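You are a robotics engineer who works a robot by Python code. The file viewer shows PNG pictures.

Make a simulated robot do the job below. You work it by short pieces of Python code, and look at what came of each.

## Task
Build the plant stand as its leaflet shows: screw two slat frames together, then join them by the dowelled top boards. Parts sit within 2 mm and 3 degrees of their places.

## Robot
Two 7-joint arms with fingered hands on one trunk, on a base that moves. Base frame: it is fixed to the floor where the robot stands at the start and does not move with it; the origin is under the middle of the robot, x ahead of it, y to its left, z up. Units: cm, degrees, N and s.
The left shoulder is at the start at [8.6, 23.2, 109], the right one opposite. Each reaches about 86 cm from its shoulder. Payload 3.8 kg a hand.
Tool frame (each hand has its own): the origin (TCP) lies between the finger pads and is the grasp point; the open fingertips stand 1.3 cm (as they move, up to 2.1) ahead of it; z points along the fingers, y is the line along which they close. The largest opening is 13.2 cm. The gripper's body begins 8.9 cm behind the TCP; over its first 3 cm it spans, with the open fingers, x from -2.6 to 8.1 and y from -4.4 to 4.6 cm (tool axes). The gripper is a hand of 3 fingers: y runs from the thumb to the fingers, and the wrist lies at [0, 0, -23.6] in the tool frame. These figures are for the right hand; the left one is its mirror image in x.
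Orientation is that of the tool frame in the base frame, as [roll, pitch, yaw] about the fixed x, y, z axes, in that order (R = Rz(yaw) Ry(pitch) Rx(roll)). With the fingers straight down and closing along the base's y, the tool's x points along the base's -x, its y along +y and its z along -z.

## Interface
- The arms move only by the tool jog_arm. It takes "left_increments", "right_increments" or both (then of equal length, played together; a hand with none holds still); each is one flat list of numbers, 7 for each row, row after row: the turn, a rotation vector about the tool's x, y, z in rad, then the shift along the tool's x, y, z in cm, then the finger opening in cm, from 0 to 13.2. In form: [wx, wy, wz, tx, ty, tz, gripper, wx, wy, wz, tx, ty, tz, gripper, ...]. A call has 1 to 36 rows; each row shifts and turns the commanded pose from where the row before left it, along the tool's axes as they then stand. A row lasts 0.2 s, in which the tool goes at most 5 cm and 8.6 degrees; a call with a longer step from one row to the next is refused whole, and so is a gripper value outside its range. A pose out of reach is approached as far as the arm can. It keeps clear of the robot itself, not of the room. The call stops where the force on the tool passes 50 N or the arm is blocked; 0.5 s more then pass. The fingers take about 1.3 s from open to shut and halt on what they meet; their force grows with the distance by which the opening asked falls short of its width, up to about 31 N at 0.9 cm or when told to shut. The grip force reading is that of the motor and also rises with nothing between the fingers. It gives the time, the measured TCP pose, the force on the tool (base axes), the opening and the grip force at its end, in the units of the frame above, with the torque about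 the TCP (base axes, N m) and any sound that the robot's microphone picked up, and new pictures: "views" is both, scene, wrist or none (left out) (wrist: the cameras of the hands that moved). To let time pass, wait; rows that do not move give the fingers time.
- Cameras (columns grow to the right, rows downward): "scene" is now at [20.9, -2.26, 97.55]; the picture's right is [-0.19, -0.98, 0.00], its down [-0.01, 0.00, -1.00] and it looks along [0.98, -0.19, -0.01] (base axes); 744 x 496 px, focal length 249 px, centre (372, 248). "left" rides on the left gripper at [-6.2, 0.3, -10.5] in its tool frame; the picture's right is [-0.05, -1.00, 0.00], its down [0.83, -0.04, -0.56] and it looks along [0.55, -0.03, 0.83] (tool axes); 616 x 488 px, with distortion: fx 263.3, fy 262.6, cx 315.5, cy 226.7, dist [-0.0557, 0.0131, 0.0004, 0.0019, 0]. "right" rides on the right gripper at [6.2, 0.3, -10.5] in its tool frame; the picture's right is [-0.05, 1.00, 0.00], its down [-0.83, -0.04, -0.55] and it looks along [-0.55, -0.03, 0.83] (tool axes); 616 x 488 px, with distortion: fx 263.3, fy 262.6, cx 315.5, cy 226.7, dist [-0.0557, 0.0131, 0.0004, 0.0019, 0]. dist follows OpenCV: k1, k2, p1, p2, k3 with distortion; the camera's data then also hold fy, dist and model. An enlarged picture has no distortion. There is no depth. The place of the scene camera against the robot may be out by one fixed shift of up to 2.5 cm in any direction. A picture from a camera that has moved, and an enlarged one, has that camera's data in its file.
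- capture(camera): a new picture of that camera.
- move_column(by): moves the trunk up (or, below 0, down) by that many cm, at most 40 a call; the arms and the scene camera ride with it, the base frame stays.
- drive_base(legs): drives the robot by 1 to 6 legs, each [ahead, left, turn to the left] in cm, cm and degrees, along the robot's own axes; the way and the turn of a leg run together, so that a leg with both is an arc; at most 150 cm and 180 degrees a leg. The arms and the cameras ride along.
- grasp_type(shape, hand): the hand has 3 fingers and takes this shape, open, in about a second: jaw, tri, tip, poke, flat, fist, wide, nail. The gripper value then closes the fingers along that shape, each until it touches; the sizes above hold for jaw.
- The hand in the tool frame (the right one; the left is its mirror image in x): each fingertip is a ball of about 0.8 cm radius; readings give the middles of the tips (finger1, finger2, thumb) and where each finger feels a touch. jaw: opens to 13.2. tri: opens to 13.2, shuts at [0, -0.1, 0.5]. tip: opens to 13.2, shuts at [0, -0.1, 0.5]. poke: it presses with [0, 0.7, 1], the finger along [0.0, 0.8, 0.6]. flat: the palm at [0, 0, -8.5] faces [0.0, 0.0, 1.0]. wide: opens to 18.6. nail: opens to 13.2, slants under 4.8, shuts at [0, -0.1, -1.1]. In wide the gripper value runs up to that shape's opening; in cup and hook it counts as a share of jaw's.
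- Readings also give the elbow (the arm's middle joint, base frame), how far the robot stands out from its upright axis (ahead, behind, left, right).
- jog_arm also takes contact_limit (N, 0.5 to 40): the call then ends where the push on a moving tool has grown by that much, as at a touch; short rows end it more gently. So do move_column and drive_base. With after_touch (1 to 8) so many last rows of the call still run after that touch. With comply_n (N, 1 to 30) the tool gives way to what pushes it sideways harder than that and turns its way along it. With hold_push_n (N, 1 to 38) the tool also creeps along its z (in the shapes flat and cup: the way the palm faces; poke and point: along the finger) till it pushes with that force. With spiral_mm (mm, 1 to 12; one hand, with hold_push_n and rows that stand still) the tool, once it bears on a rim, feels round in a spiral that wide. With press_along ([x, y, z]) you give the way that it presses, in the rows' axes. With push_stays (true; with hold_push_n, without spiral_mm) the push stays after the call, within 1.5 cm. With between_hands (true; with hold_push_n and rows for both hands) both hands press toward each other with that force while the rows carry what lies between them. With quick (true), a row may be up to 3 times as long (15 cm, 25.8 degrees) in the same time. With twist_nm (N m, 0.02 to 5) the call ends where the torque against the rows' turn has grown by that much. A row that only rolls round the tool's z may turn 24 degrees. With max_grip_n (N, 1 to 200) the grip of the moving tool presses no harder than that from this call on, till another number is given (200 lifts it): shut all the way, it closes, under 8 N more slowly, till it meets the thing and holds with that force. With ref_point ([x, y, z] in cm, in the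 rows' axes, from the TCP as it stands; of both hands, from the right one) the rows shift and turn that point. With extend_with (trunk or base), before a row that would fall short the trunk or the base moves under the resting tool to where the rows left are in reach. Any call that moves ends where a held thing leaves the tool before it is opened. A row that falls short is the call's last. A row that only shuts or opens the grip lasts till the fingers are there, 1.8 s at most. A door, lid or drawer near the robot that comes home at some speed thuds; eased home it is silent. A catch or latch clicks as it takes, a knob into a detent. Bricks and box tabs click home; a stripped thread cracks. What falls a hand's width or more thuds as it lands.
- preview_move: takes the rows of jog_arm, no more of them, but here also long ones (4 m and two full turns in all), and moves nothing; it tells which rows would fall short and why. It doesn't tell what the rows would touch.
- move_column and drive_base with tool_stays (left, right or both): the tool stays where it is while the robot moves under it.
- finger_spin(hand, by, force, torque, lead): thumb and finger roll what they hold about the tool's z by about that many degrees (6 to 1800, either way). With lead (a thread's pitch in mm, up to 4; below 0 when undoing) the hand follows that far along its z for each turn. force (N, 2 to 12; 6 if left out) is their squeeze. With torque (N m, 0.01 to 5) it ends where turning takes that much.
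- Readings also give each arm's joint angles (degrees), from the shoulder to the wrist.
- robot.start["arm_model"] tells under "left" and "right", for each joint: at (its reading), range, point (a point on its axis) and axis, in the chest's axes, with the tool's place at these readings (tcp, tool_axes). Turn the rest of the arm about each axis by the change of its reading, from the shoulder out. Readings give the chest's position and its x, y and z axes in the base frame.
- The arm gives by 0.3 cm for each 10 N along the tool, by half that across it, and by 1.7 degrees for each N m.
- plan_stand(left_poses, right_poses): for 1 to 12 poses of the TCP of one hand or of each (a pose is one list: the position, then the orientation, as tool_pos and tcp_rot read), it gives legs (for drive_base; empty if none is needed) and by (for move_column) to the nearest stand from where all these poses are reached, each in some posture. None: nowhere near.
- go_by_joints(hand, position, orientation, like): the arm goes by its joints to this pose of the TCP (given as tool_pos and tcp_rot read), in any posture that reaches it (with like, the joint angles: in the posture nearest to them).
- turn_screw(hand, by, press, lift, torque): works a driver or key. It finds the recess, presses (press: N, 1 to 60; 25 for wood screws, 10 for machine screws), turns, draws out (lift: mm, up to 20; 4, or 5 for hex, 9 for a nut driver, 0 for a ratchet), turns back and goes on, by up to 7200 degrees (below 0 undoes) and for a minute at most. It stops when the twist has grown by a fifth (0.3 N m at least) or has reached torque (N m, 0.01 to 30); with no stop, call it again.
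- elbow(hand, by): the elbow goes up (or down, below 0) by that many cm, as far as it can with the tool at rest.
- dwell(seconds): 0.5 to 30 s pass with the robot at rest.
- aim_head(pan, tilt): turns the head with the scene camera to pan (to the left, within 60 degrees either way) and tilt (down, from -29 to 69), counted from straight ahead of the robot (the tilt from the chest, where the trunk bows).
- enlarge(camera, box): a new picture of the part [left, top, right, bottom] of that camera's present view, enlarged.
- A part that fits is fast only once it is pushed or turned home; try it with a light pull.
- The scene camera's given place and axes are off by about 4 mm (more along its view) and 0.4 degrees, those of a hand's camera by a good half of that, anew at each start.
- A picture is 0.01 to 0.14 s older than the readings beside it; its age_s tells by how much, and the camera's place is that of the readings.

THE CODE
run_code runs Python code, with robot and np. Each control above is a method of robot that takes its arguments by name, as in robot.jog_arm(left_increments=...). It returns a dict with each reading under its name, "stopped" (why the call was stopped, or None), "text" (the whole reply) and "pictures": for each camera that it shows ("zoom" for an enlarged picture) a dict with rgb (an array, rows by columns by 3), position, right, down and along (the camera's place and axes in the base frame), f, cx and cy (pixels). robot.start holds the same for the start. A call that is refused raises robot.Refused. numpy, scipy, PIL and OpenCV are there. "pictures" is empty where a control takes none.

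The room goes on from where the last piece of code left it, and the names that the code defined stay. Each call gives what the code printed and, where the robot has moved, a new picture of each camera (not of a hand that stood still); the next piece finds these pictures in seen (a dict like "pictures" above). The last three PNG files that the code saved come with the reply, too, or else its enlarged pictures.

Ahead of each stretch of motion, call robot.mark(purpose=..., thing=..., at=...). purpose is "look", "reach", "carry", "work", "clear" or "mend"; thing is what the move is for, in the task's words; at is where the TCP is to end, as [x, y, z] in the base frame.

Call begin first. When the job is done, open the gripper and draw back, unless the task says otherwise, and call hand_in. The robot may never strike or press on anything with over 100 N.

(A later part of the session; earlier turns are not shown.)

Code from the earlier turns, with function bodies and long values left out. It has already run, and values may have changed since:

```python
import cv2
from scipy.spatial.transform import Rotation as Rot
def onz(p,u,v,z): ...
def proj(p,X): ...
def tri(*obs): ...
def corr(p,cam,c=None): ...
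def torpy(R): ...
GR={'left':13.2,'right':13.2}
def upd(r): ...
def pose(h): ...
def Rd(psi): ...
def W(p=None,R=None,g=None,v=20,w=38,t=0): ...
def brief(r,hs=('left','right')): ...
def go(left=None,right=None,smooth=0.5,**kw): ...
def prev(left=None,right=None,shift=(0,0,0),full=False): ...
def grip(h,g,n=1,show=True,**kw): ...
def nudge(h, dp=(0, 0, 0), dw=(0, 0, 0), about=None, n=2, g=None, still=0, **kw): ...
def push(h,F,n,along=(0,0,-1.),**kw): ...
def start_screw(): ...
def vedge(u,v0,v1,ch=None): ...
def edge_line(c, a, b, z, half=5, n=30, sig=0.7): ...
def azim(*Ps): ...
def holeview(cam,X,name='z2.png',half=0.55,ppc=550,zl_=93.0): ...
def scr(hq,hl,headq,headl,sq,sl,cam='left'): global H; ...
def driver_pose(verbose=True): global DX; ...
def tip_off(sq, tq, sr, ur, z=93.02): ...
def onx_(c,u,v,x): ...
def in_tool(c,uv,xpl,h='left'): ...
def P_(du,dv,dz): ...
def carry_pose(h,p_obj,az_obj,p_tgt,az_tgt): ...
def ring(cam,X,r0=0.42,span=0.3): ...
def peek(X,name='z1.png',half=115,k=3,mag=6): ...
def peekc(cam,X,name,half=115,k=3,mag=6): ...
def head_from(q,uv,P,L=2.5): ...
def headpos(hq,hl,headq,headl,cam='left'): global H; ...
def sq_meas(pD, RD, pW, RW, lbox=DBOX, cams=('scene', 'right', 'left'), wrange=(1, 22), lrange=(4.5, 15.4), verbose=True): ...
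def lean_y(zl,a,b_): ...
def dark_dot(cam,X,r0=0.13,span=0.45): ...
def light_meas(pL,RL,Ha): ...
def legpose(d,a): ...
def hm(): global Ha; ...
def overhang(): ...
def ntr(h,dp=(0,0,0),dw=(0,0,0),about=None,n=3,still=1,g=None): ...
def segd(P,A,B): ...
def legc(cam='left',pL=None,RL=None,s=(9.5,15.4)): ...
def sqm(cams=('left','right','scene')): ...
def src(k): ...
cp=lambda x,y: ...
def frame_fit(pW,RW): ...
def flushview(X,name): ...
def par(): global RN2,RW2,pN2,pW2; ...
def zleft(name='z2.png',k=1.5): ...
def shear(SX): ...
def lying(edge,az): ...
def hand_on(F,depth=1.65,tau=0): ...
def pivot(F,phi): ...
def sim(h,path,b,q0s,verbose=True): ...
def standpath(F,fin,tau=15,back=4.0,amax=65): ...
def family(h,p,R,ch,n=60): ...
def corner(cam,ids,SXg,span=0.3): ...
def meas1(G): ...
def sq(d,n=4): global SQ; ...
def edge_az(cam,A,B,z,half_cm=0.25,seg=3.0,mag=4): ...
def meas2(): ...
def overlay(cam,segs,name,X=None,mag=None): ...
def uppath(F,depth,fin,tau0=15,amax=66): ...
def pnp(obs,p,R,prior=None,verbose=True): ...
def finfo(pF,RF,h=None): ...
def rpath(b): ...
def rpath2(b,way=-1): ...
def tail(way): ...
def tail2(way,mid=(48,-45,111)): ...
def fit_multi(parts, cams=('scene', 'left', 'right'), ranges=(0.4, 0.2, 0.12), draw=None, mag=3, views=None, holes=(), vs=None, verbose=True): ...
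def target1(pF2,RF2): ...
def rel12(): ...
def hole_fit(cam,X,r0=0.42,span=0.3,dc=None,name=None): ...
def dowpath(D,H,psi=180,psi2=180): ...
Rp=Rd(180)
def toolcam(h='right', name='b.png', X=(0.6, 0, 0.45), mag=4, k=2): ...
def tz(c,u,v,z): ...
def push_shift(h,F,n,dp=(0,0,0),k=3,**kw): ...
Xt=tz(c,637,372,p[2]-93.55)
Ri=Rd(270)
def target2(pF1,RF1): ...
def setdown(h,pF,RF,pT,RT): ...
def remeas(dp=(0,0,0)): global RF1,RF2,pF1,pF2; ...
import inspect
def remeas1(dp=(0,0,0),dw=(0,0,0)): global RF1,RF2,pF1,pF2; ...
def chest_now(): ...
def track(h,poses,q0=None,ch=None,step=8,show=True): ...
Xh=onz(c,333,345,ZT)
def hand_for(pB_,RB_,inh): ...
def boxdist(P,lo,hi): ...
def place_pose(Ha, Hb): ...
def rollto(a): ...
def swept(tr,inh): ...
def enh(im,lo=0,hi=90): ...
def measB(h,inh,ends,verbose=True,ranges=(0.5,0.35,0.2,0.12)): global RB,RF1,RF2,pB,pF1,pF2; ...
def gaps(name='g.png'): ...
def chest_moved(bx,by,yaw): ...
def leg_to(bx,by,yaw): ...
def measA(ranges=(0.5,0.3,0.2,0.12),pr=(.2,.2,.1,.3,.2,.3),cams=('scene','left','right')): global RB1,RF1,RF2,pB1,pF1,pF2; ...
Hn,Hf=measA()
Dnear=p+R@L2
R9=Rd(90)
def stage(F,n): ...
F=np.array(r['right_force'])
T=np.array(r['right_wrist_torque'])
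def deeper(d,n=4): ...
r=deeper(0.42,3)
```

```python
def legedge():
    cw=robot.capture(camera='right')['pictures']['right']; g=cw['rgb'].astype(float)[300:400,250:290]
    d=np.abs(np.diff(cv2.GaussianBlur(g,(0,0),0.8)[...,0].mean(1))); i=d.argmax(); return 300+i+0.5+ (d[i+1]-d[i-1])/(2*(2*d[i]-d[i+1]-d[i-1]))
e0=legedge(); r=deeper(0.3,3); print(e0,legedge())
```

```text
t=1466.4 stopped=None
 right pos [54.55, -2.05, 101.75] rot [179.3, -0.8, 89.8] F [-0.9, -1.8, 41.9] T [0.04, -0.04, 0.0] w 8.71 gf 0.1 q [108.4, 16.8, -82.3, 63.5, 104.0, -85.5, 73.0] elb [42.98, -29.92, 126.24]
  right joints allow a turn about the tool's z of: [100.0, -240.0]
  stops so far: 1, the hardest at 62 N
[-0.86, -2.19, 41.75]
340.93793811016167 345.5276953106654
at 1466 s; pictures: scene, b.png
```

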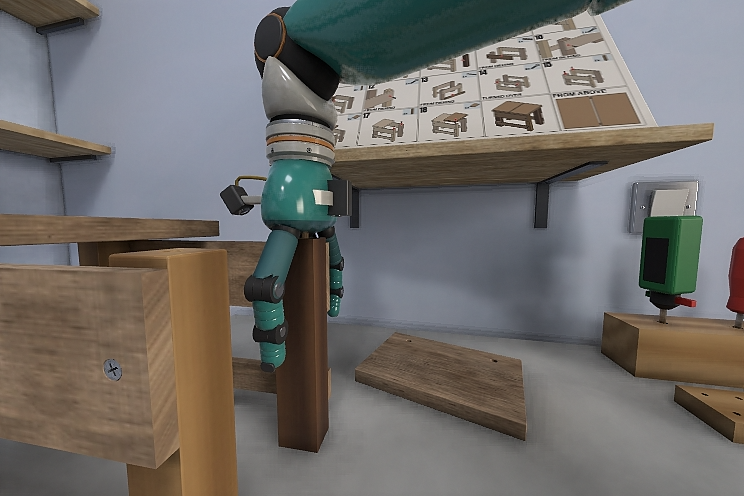

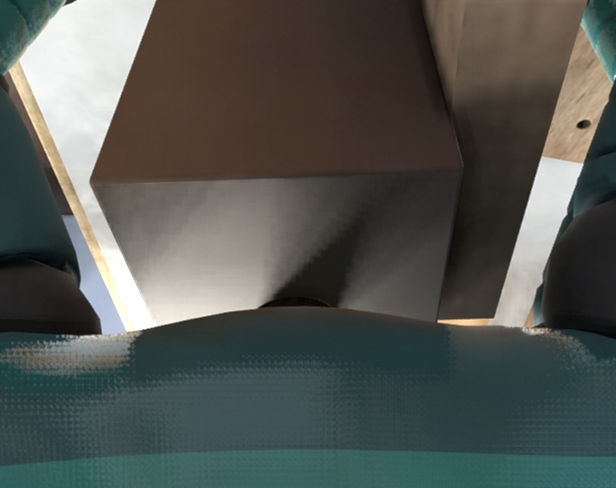

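```python
e0=legedge(); r=deeper(0.25,2); print(e0,legedge())
```

```text
t=1467.3 stopped=None
 right pos [54.42, -2.06, 101.69] rot [179.3, -0.9, 89.8] F [1.0, -2.6, 46.9] T [0.0, 0.14, -0.03] w 8.71 gf 0.1 q [108.2, 16.9, -82.2, 63.6, 104.0, -85.4, 73.1] elb [42.72, -30.13, 126.05]
  right joints allow a turn about the tool's z of: [100.0, -240.0]
  stops so far: 1, the hardest at 62 N
[0.38, -1.91, 46.07]
345.53147730293114 349.31712452486687
at 1467 s; pictures: scene, b.png
```

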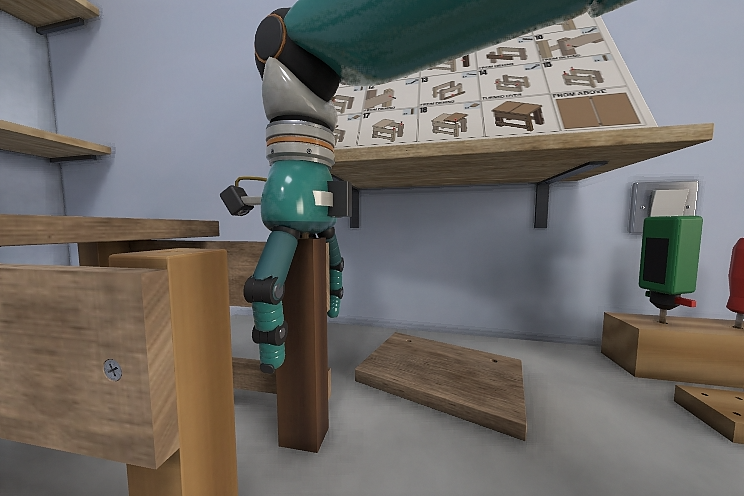

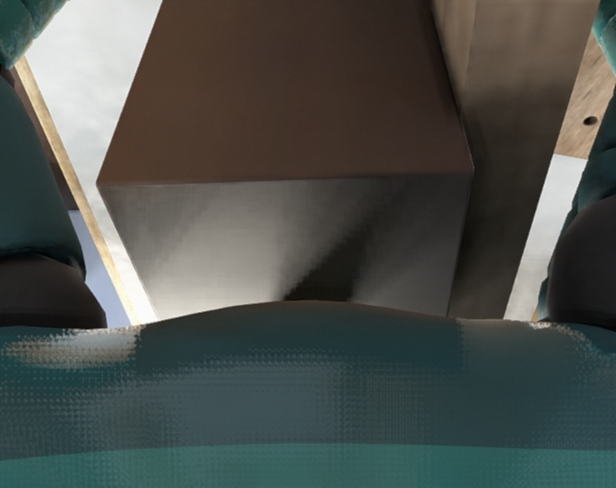

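```python
p,R=pose('right'); cz=np.array([0,0,2.1]); tp=np.array([Dnear[0],Dnear[1],0])+Rp@np.array([-0.58,0.06,0]); print(tp)
robot.mark(purpose='reach',thing='fourth dowel',at=[round(tp[0],1),round(tp[1],1),93.6])
wR=[W(p+[0,0,1.2]+cz,R,9,v=5),W(np.array([54.3,-2.4,105.5])+cz,R9,9,v=10),W(np.array([54,-12,106.5])+cz,Rd(95),7,v=20),W(np.array([54,-46,105])+cz,Rd(160),2.2,v=24),W(np.array([tp[0]-0.8,tp[1]+1,100])+cz,Rp,2.2,v=20),W(np.array([tp[0],tp[1],96.5])+cz,Rp,2.2,v=9)]
r=prev(right=wR)
if 'every row' in r['text']:
    r=go(right=wR,smooth=0.4)
    c=toolcam('right','b.png',X=(0.6,0,2.0),mag=3,k=1)
    p,R=pose('right'); Dw=np.array([Dnear[0],Dnear[1],93.55]); print('expected',proj(c,R.T@(Dw-p)),(R.T@(Dw-p)))
    zs=peek(Hf+[0,0,0.6],'s.png',half=150,k=2); print(proj(zs,Hf),proj(zs,Hf+[0,0,1]))
```

```text
[ 62.204 -60.138   0.   ]
every row is in reach
right fingertips at the last pose, as now bent (base frame): [[60.8, -55.1, 96.3], [63.2, -55.0, 96.3], [62.0, -65.7, 96.6]]
t=1472.5 stopped=None
 right pos [61.96, -60.2, 97.04] rot [-179.0, -0.6, -179.9] F [0.0, 0.1, 0.2] T [-0.02, 0.03, -0.01] w 2.23 gf 0.1 q [80.3, 78.5, -77.3, 69.6, 99.5, -84.7, -77.1] elb [32.87, -63.66, 123.47]
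  right joints allow a turn about the tool's z of: [250.0, -90.0]
  stops so far: 1, the hardest at 62 N
  right err [-0.244 -0.062 -1.56 ] 1.17 deg
expected [[315.148 230.646]] [0.299 0.064 3.493]
[[302.386 380.063]] [[299.394 250.204]]
at 1473 s; pictures: scene, right, b.png, s.png
```

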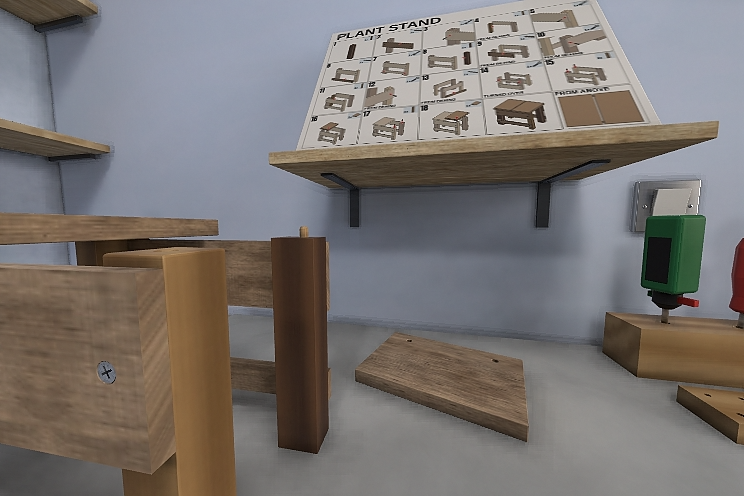

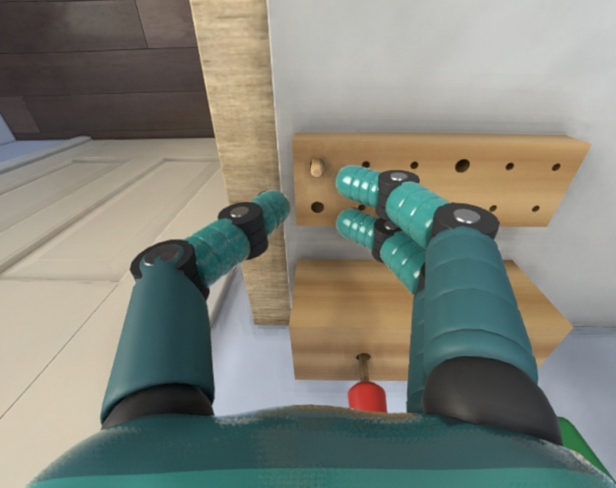

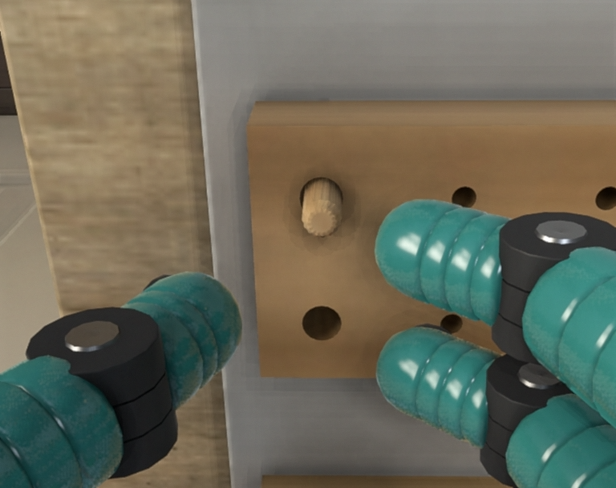

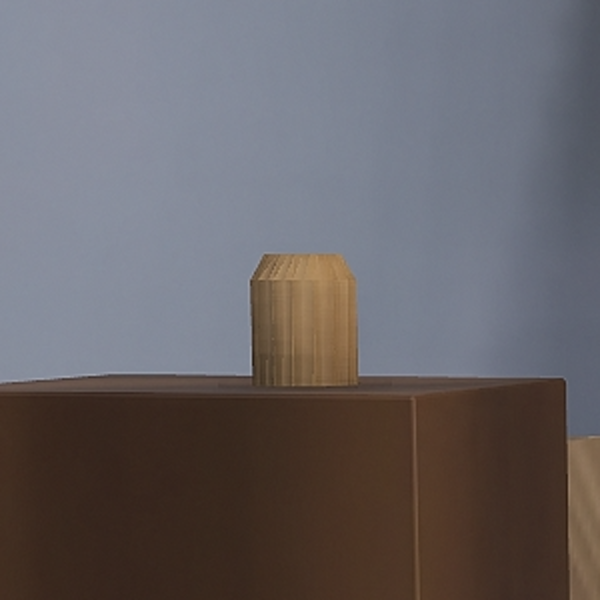

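```python
p,R=pose('right'); L=tz(c,321,220,(R.T@(Dw-p))[2]); Dw2=p+R@L; print(L,Dw2)
tp=Dw2+Rp@np.array([-0.58,0.06,0]); tp[2]=93.72
r=go(right=[W(tp+[0,0,1.6],Rp,1.8,v=6),W(tp,Rp,1.4,v=4)],smooth=0.3)
c=toolcam('right','b.png',X=(0.6,0,0.2),mag=4,k=1)
p,R=pose('right'); print('expected',proj(c,R.T@(Dw2-p)),(R.T@(Dw2-p)),r['right_fingertips'],proj(c,np.array([0.58,-0.06,(R.T@(Dw2-p))[2]])))
```

```text
[0.513 0.19  3.493] [ 61.41  -60.072  93.55 ]
t=1473.8 stopped=None
 right pos [62.17, -60.13, 93.57] rot [-179.9, 0.1, -179.9] F [0.0, -0.4, -0.7] T [-0.02, 0.02, 0.01] w 1.37 gf 0.0 q [76.4, 77.7, -77.0, 69.9, 99.4, -80.1, -77.1] elb [32.93, -64.01, 121.94]
  right joints allow a turn about the tool's z of: [250.0, -90.0]
  stops so far: 1, the hardest at 62 N
  right err [ 0.18  -0.118 -0.15 ] 0.17 deg
expected [[318.024 244.336]] [0.76  0.059 0.019] [[1.17, 1.35, 0.52], [-1.24, 1.33, 0.55], [0.03, -1.5, 0.49]] [[308.663 258.536]]
at 1474 s; pictures: scene, right, b.png
```

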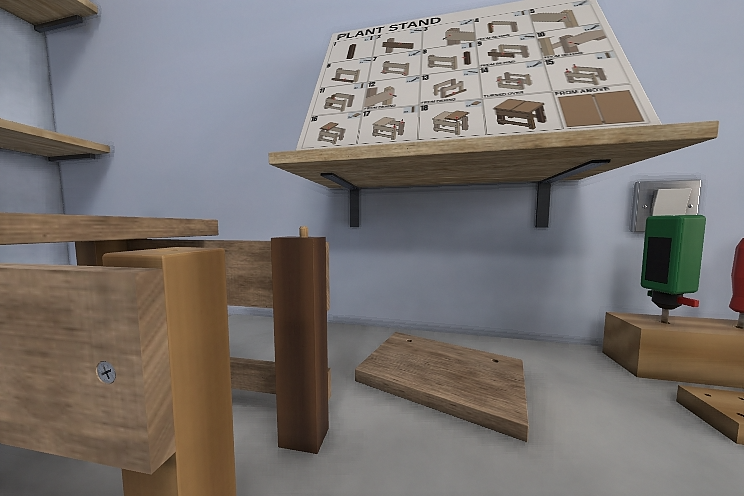

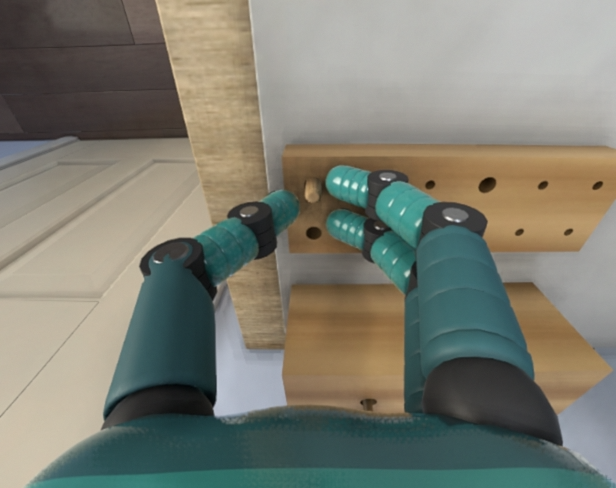

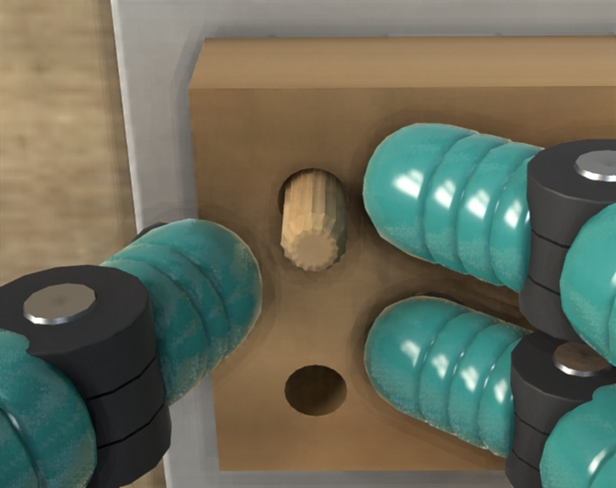

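```python
r=nudge('right',(-0.14,0.05,0.08),n=1,still=0)
r=grip('right',0.35,n=3,max_grip_n=2)
c=toolcam('right','b.png',X=(0.6,0,0.2),mag=4,k=1)
```

```text
t=1474.4 stopped=None
 right pos [61.98, -60.03, 93.75] rot [-179.9, 0.1, -179.9] F [-0.8, -0.1, 0.5] T [0.0, 0.0, 0.03] w 1.38 gf 0.0 q [76.3, 78.0, -76.9, 70.7, 99.4, -80.0, -76.7] elb [32.72, -63.86, 122.15]
  right joints allow a turn about the tool's z of: [250.0, -90.0]
  stops so far: 1, the hardest at 62 N
  right err [-0.05  0.05  0.1 ] 0.00 deg
t=1475.4 stopped=None
 right pos [61.97, -60.04, 93.76] rot [-179.9, 0.1, -179.9] F [-0.3, -0.2, -0.1] T [-0.01, -0.01, -0.03] w 0.51 gf 0.0 q [76.3, 78.0, -76.9, 70.6, 99.4, -80.0, -76.7] elb [32.72, -63.86, 122.15]
  right joints allow a turn about the tool's z of: [250.0, -90.0]
  stops so far: 1, the hardest at 62 N
  tips [[1.23, 0.96, 0.48], [-1.21, 1.03, 0.47], [-0.02, -1.1, 0.43]]
at 1476 s; pictures: scene, right, b.png
```

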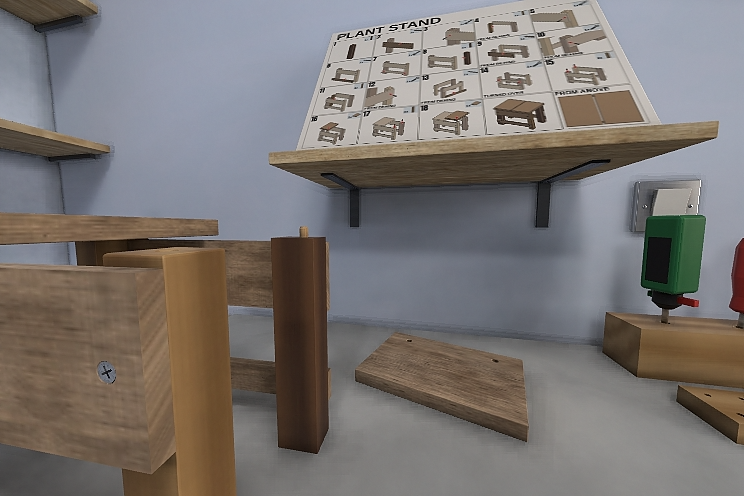

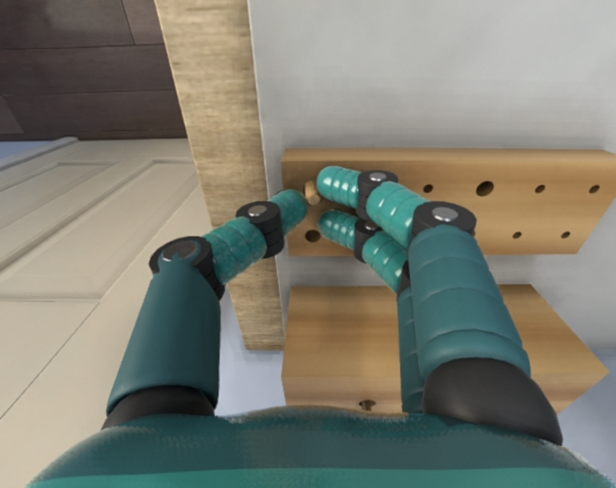

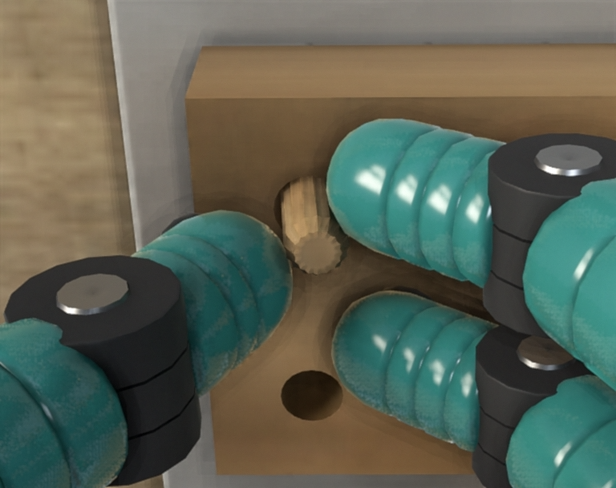

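```python
r=nudge('right',(0,0.03,-0.16),n=1,still=3,g=0.35); print(r['right_fingertips'])
c=toolcam('right','b.png',X=(0.6,0,0.2),mag=4,k=1)
```

```text
t=1476.7 stopped=None
 right pos [62.17, -60.08, 93.57] rot [-179.9, 0.1, -179.9] F [1.1, 0.0, 0.1] T [0.02, -0.01, 0.0] w 0.47 gf 0.1 q [76.3, 77.8, -76.9, 70.3, 99.3, -80.0, -76.8] elb [32.88, -63.83, 122.04]
  right joints allow a turn about the tool's z of: [250.0, -90.0]
  stops so far: 1, the hardest at 62 N
  right err [ 0.2  -0.07 -0.03] 0.00 deg
[[1.23, 0.96, 0.48], [-1.21, 1.03, 0.47], [-0.02, -1.1, 0.43]]
at 1477 s; pictures: scene, b.png
```

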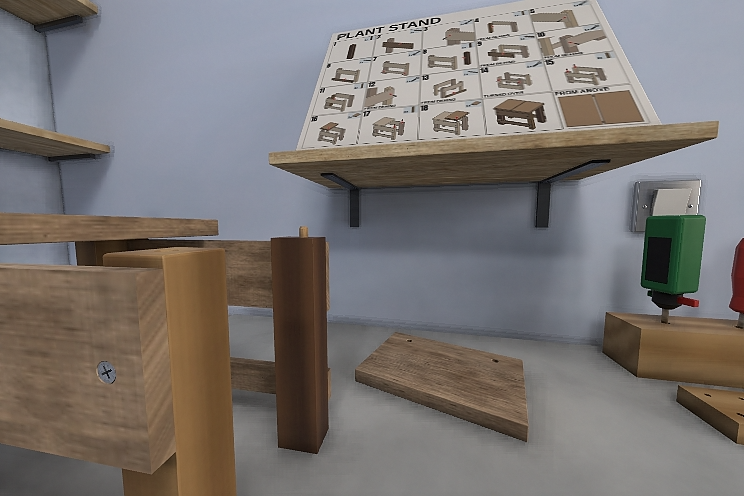

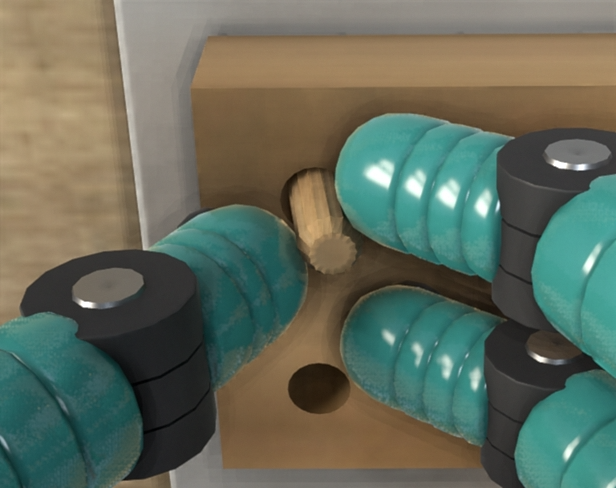

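```python
robot.mark(purpose='mend',thing='fourth dowel',at=[62.1,-60,93.6])
r=grip('right',1.4,n=1)
c=toolcam('right','b.png',X=(0.6,0,0.2),mag=5,k=1)
print(proj(c,np.array([0.6,-0.06,0.02])),proj(c,np.array([0.6,-0.06,1.52])))
```

```text
t=1477.2 stopped=None
 right pos [62.17, -60.07, 93.56] rot [-179.9, 0.1, -179.9] F [0.1, 0.4, 0.4] T [0.02, -0.02, -0.02] w 1.48 gf 0.1 q [76.3, 77.8, -76.9, 70.3, 99.3, -80.0, -76.8] elb [32.88, -63.83, 122.04]
  right joints allow a turn about the tool's z of: [250.0, -90.0]
  stops so far: 1, the hardest at 62 N
  tips [[1.27, 1.57, 0.52], [-1.11, 1.41, 0.46], [0.03, -1.55, 0.37]]
[[316.69  247.263]] [[318.918 179.027]]
at 1477 s; pictures: scene, right, b.png
```

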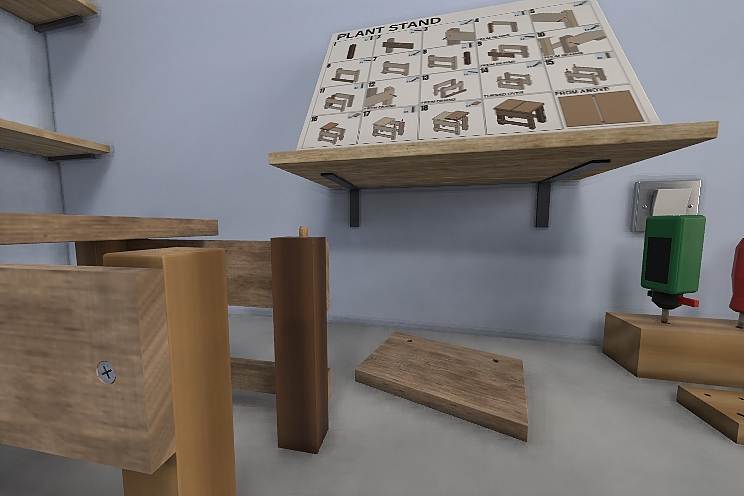

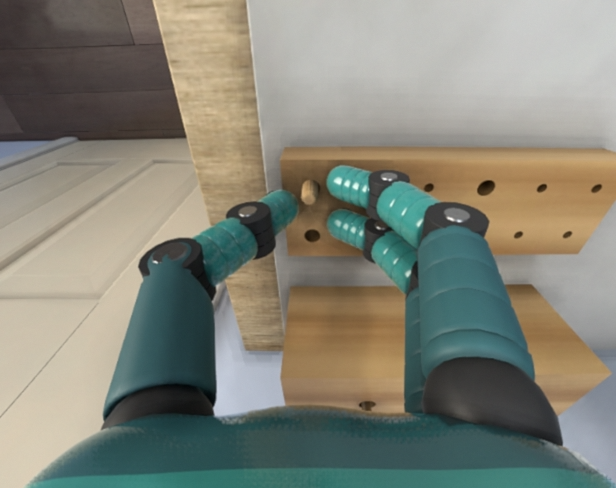

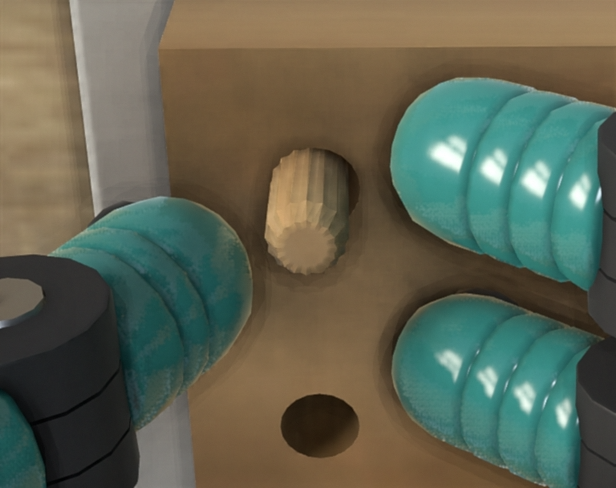

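```python
r=nudge('right',(0.07,-0.12,0.0),n=1,still=1)
c=toolcam('right','b.png',X=(0.6,0,0.2),mag=5,k=1)
print(proj(c,np.array([0.6,-0.06,0.02])),proj(c,np.array([0.6,-0.06,1.52])))
```

```text
t=1477.7 stopped=None
 right pos [61.97, -60.18, 93.56] rot [-179.9, 0.1, -179.9] F [-0.3, -0.6, 0.5] T [0.0, -0.01, -0.01] w 1.52 gf 0.0 q [76.2, 77.8, -76.9, 70.1, 99.4, -80.0, -77.0] elb [32.91, -64.03, 121.82]
  right joints allow a turn about the tool's z of: [250.0, -90.0]
  stops so far: 1, the hardest at 62 N
  right err [-0.27  0.01  0.  ] 0.00 deg
[[331.334 261.855]] [[333.538 193.65 ]]
at 1478 s; pictures: scene, b.png
```

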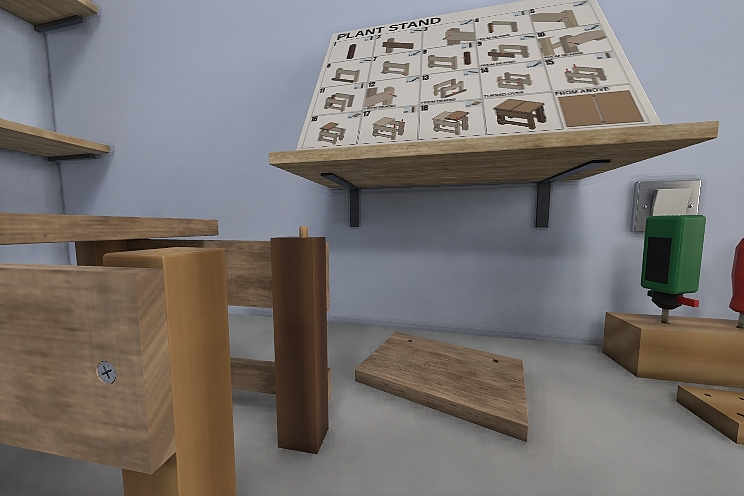

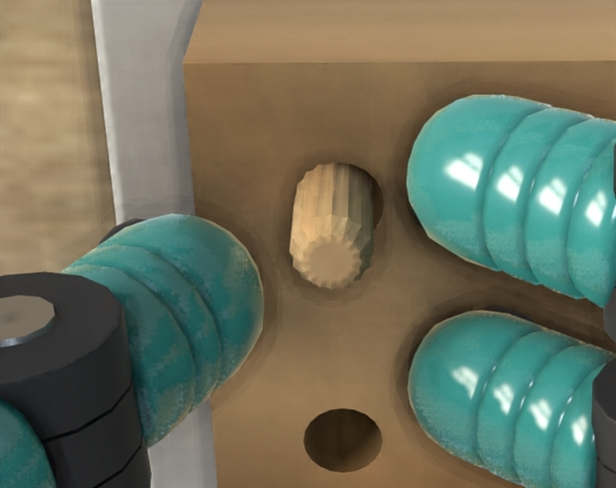

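```python
r=nudge('right',(0.08,0,0),n=1,still=4,g=0.35); print(r['right_fingertips'])
c=toolcam('right','b.png',X=(0.6,0,0.2),mag=5,k=1)
```

```text
t=1479.3 stopped=None
 right pos [62.22, -60.12, 93.59] rot [-179.9, 0.1, -179.9] F [0.5, -0.6, -0.2] T [0.03, 0.01, 0.0] w 0.50 gf 0.1 q [76.3, 77.6, -76.9, 69.8, 99.3, -80.1, -77.1] elb [32.91, -63.51, 121.95]
  right joints allow a turn about the tool's z of: [250.0, -90.0]
  stops so far: 1, the hardest at 62 N
  right err [0.17 0.06 0.03] 0.00 deg
[[1.19, 1.07, 0.46], [-1.18, 1.04, 0.44], [-0.08, -1.15, 0.28]]
at 1479 s; pictures: scene, right, b.png
```

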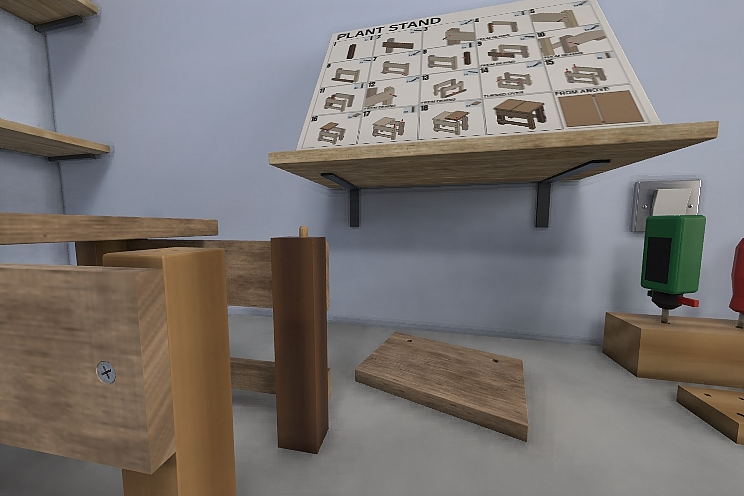

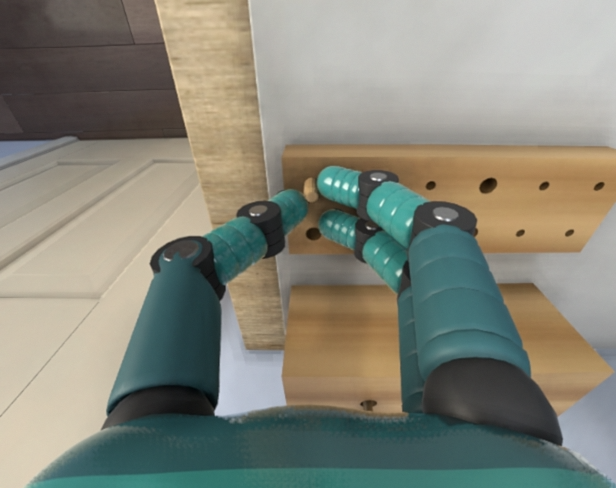

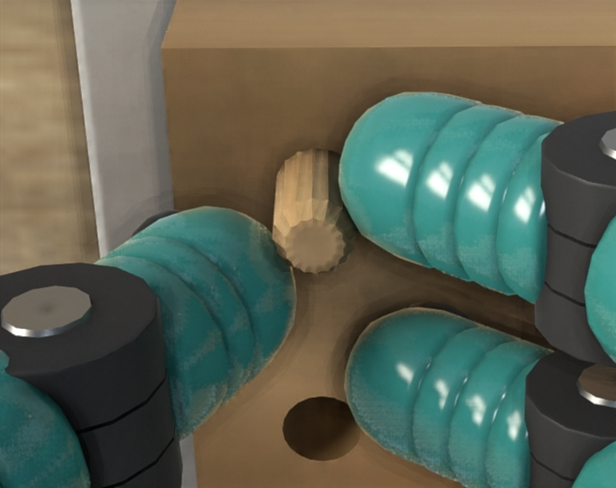

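```python
r=grip('right',0.35,n=3)
c=toolcam('right','b.png',X=(0.6,0,0.2),mag=5,k=1)
```

```text
t=1480.0 stopped=None
 right pos [62.21, -60.13, 93.59] rot [-179.9, 0.1, -179.9] F [0.1, 0.6, 0.5] T [-0.03, 0.0, 0.02] w 0.50 gf 0.0 q [76.3, 77.6, -76.9, 69.8, 99.3, -80.1, -77.1] elb [32.91, -63.51, 121.95]
  right joints allow a turn about the tool's z of: [250.0, -90.0]
  stops so far: 1, the hardest at 62 N
  tips [[1.19, 1.07, 0.46], [-1.18, 1.04, 0.44], [-0.08, -1.15, 0.28]]
at 1480 s; pictures: scene, b.png
```

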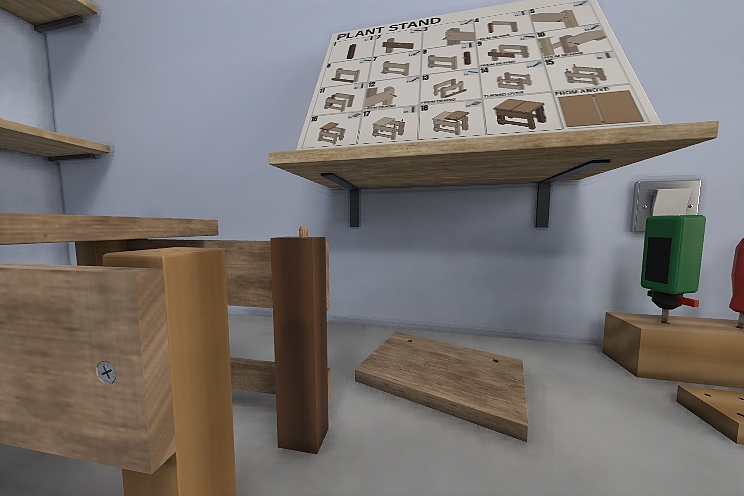

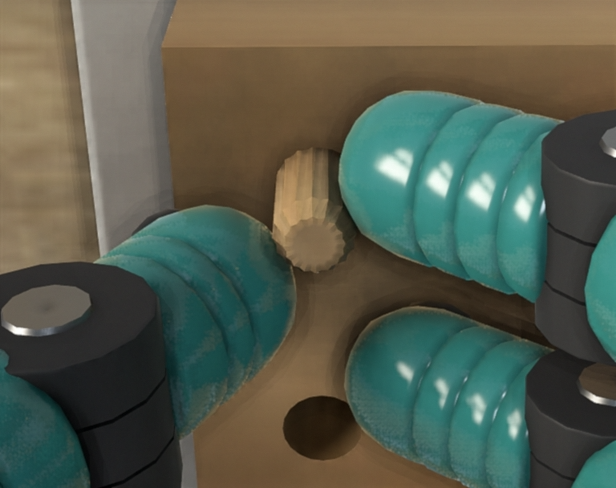

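```python
r=grip('right',0.2,n=4,max_grip_n=2)
c=toolcam('right','b.png',X=(0.6,0,0.2),mag=5,k=1)
```

```text
t=1481.0 stopped=None
 right pos [62.21, -60.12, 93.62] rot [-179.9, 0.1, -179.9] F [0.1, 0.1, 0.4] T [0.0, 0.02, -0.02] w 0.00 gf 1.8 q [76.3, 77.6, -76.9, 69.8, 99.3, -80.1, -77.1] elb [32.91, -63.51, 121.95]
  right joints allow a turn about the tool's z of: [250.0, -90.0]
  stops so far: 1, the hardest at 62 N
  right_touch: [[0.82, 0.37, 0.54], -, [0.46, -0.22, 0.54]]
  tips [[1.23, 0.94, 0.6], [-1.17, 0.6, 0.4], [-0.04, -0.77, 0.38]]
at 1481 s; pictures: scene, right, b.png
```

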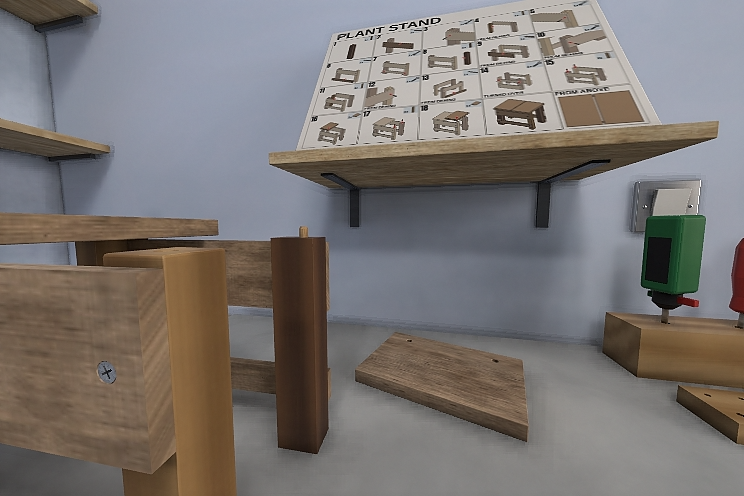

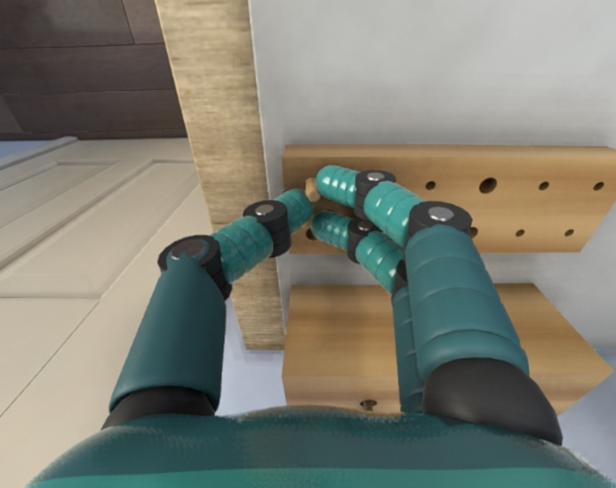

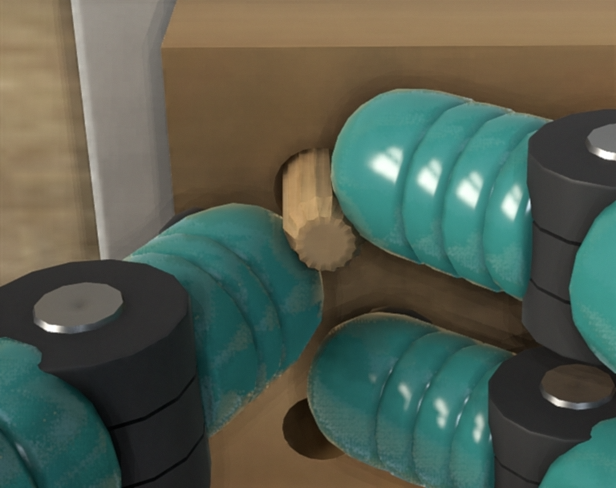

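```python
p,R=pose('right')
robot.mark(purpose='carry',thing='fourth dowel',at=[41.4,-1.5,113.5])
r=go(right=[W(p+[0,0,2.4],R,0.2,v=3.5),W(None,None,0.2,t=0.3)],smooth=0.3); print(r['right_fingertips'])
c=toolcam('right','b.png',X=(0.6,0,1.0),mag=4,k=1)
print(proj(c,np.array([0.6,0,0.1])),proj(c,np.array([0.6,0,3.1])))
```

```text
t=1482.5 stopped=None
 right pos [62.13, -60.33, 96.09] rot [-179.9, 0.1, -179.9] F [0.8, -0.6, -0.2] T [-0.02, 0.0, 0.02] w 0.00 gf 2.2 q [78.1, 78.5, -75.9, 69.7, 99.5, -83.0, -77.4] elb [32.53, -63.82, 122.44]
  right joints allow a turn about the tool's z of: [250.0, -90.0]
  stops so far: 1, the hardest at 62 N
  right_touch: [[0.83, 0.47, 0.55], -, [0.38, -0.2, 0.67]]
  right err [-0.08 -0.21  0.07] 0.00 deg
[[1.23, 0.94, 0.6], [-1.17, 0.6, 0.4], [-0.04, -0.77, 0.38]]
[[324.629 279.664]] [[326.818 181.28 ]]
at 1483 s; pictures: scene, right, b.png
```

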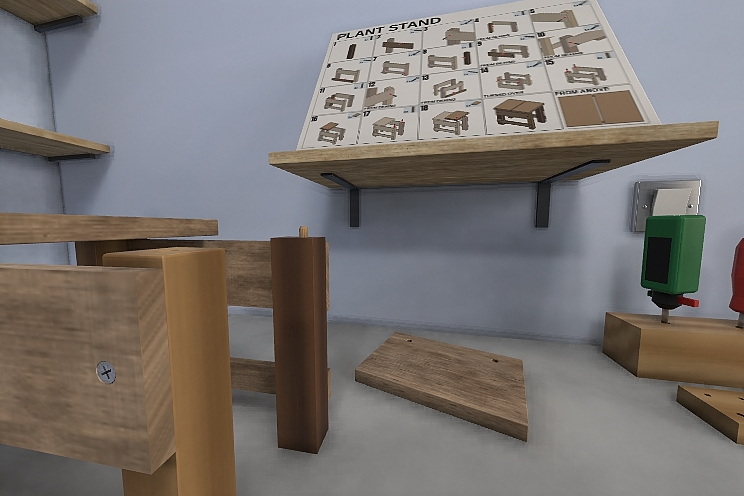

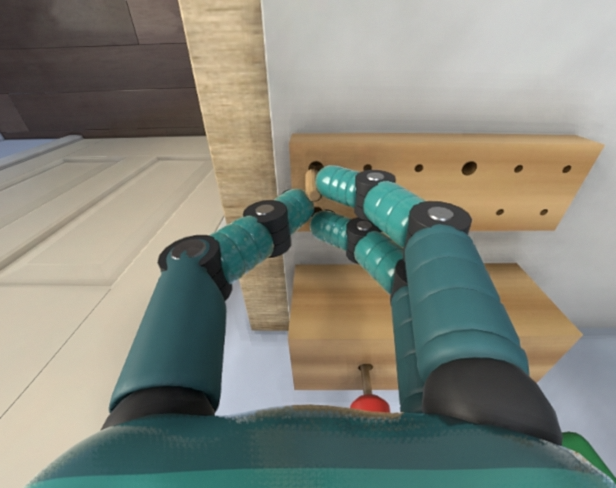

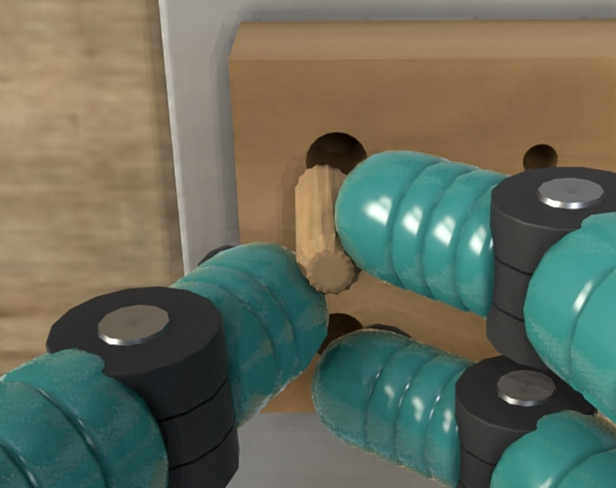

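```python
p,R=pose('right'); TIP=np.array([0.56,-0.1,3.1]); TOP=np.array([0.68,0.08,0.1]); ax=(TIP-TOP)/np.linalg.norm(TIP-TOP)
def align(a,b):
    v=np.cross(a,b); return Rot.from_rotvec(v/np.linalg.norm(v)*np.arcsin(np.linalg.norm(v))).as_matrix()
Rn=Ri@Rot.from_rotvec(0.6*Rot.from_matrix(align(ax,np.array([0,0,1.]))).as_rotvec()).as_matrix(); print(torpy(Rn),Rn@ax)
tp=Hn+[0,0,0.9]-Rn@TIP; print(tp)
wR=[W(p+[-1,0.5,4],Rp,0.2,v=14),W((52,-48,109),Rd(195),0.2,v=22),W((44.5,-20,116),Rd(245),0.2,v=22),W(tp+[0.3,-2,1.8],Rd(268),0.2,v=18),W(tp,Rn,0.2,v=6)]
r=prev(right=wR)
if 'every row' in r['text']:
    r=go(right=wR,smooth=0.5)
    c=toolcam('right','b.png',X=(0.6,0,2.5),mag=4,k=1)
    zs=peek(Hn+[0,0,1.2],'s.png',half=240,k=1,mag=4)
```

```text
[177.941  -1.372 -89.975] [ 0.024  0.016 -1.   ]
[ 41.402  -1.483 114.04 ]
every row is in reach
right fingertips at the last pose, as now bent (base frame): [[40.7, -2.5, 113.7], [41.1, -0.1, 113.9], [42.6, -1.3, 113.8]]
t=1488.0 stopped=None
 right pos [41.84, -1.22, 114.18] rot [177.8, -1.1, -90.1] F [-0.3, 0.6, 0.6] T [0.01, 0.02, 0.04] w 0.00 gf 1.6 q [116.7, 19.5, -66.6, 79.8, 110.9, -100.1, -86.6] elb [41.43, -30.02, 131.94]
  right joints allow a turn about the tool's z of: [290.0, -80.0]
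  stops so far: 1, the hardest at 62 N
  right_touch: [[0.86, 0.39, 0.59], -, [0.38, -0.26, 0.46]]
  right err [0.438 0.263 0.14 ] 0.33 deg
at 1488 s; pictures: scene, right, b.png, s.png
```

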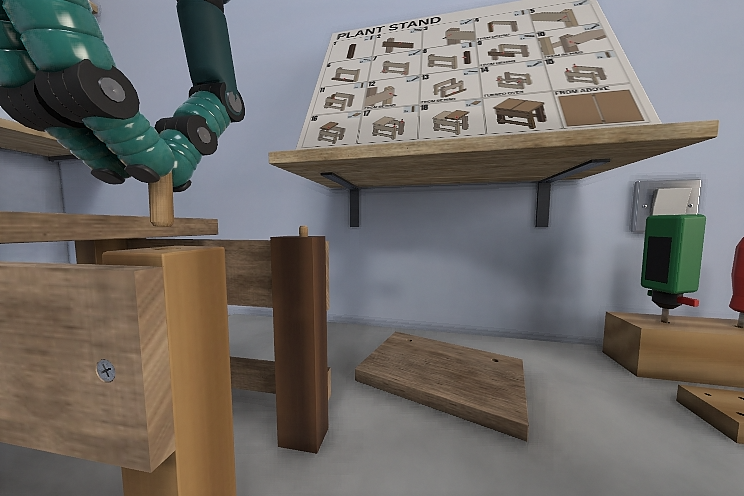

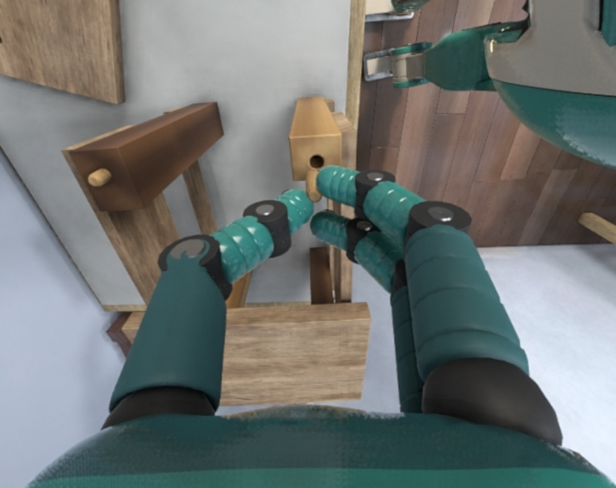

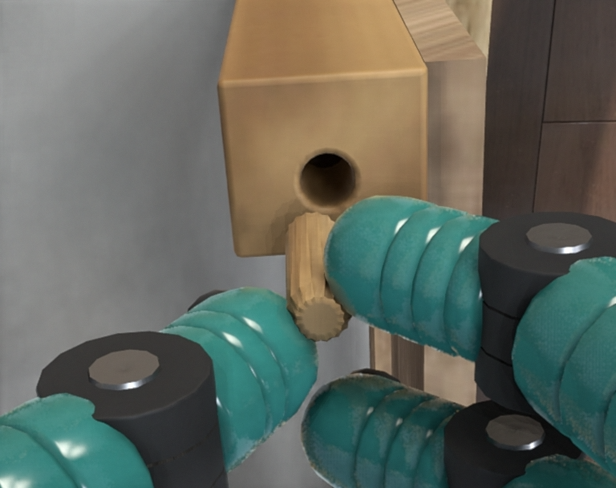

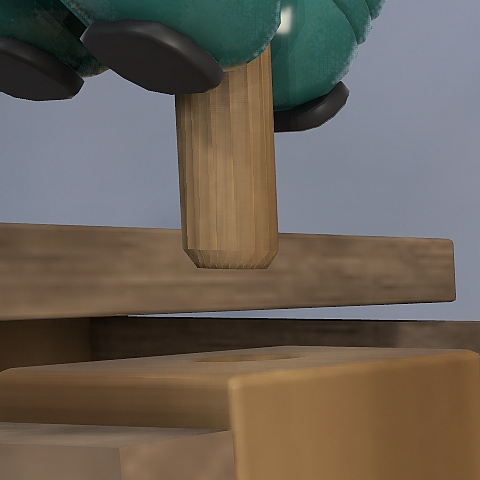

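```python
def towc(c,h='right'):
    p,R=pose(h); w=dict(c); w['position']=p+R@np.array(c['position'])
    for a in('right','down','along'): w[a]=R@np.array(c[a])
    return w
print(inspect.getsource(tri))
cwz=towc(c)
Xh=tri([(cwz,327,180),(zs,248,356)]); Xt=tri([(cwz,311,231),(zs,233,267)]); print(Xh,Xt,Hn)
```

```text
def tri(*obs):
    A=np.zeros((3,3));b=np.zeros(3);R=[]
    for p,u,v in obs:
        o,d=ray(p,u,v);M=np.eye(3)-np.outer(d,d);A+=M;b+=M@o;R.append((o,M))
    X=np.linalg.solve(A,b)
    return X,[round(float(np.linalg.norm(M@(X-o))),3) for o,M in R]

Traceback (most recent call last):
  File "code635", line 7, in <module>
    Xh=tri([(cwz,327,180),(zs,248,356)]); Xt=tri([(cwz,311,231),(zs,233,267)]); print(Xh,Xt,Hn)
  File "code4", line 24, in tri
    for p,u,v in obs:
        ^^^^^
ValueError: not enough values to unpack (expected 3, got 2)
at 1488 s; pictures: none, as the robot has not moved
```

```python
Xh,e1=tri((cwz,327,180),(zs,248,356)); Xt,e2=tri((cwz,311,231),(zs,233,267)); print(Xh,e1,Xt,e2,Hn,'tip-hole',Xt-Xh)
p,R=pose('right'); print('tip in tool',R.T@(Xt-p))
cw=corr(seen['right'],'right'); print('far dowel base/top',onz(cw,93.5,180,Xh[2]+1.0),'near hole',onz(cw,317,161.5,Xh[2]))
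```

```text
[ 41.473  -2.138 110.014] [0.08, 0.08] [ 41.752  -1.713 110.95 ] [0.088, 0.088] [ 41.391  -2.117 110.052] tip-hole [0.279 0.425 0.936]
tip in tool [ 0.431 -0.037  3.24 ]
far dowel base/top [ 54.062  -2.439 111.014] near hole [ 41.385  -2.217 110.014]
at 1488 s; pictures: none, as the robot has not moved
```

```python
r=nudge('right',(-0.28,-0.42,-0.6),n=4,g=0.2,still=1)
c=toolcam('right','b.png',X=(0.6,0,2.5),mag=4,k=1)
zs=peek(Hn+[0,0,1.0],'s.png',half=240,k=1,mag=4)
```

```text
t=1489.1 stopped=None
 right pos [41.6, -1.76, 113.6] rot [177.9, -1.3, -89.9] F [-0.2, 0.5, 0.4] T [0.0, 0.02, 0.02] w 0.00 gf 1.8 q [116.0, 20.3, -66.6, 81.9, 110.7, -99.6, -85.6] elb [41.64, -30.59, 131.76]
  right joints allow a turn about the tool's z of: [290.0, -90.0]
  stops so far: 1, the hardest at 62 N
  right_touch: [[0.81, 0.39, 0.59], -, [0.38, -0.2, 0.49]]
  right err [ 0.04 -0.12  0.02] 0.30 deg
at 1489 s; pictures: scene, right, b.png, s.png
```

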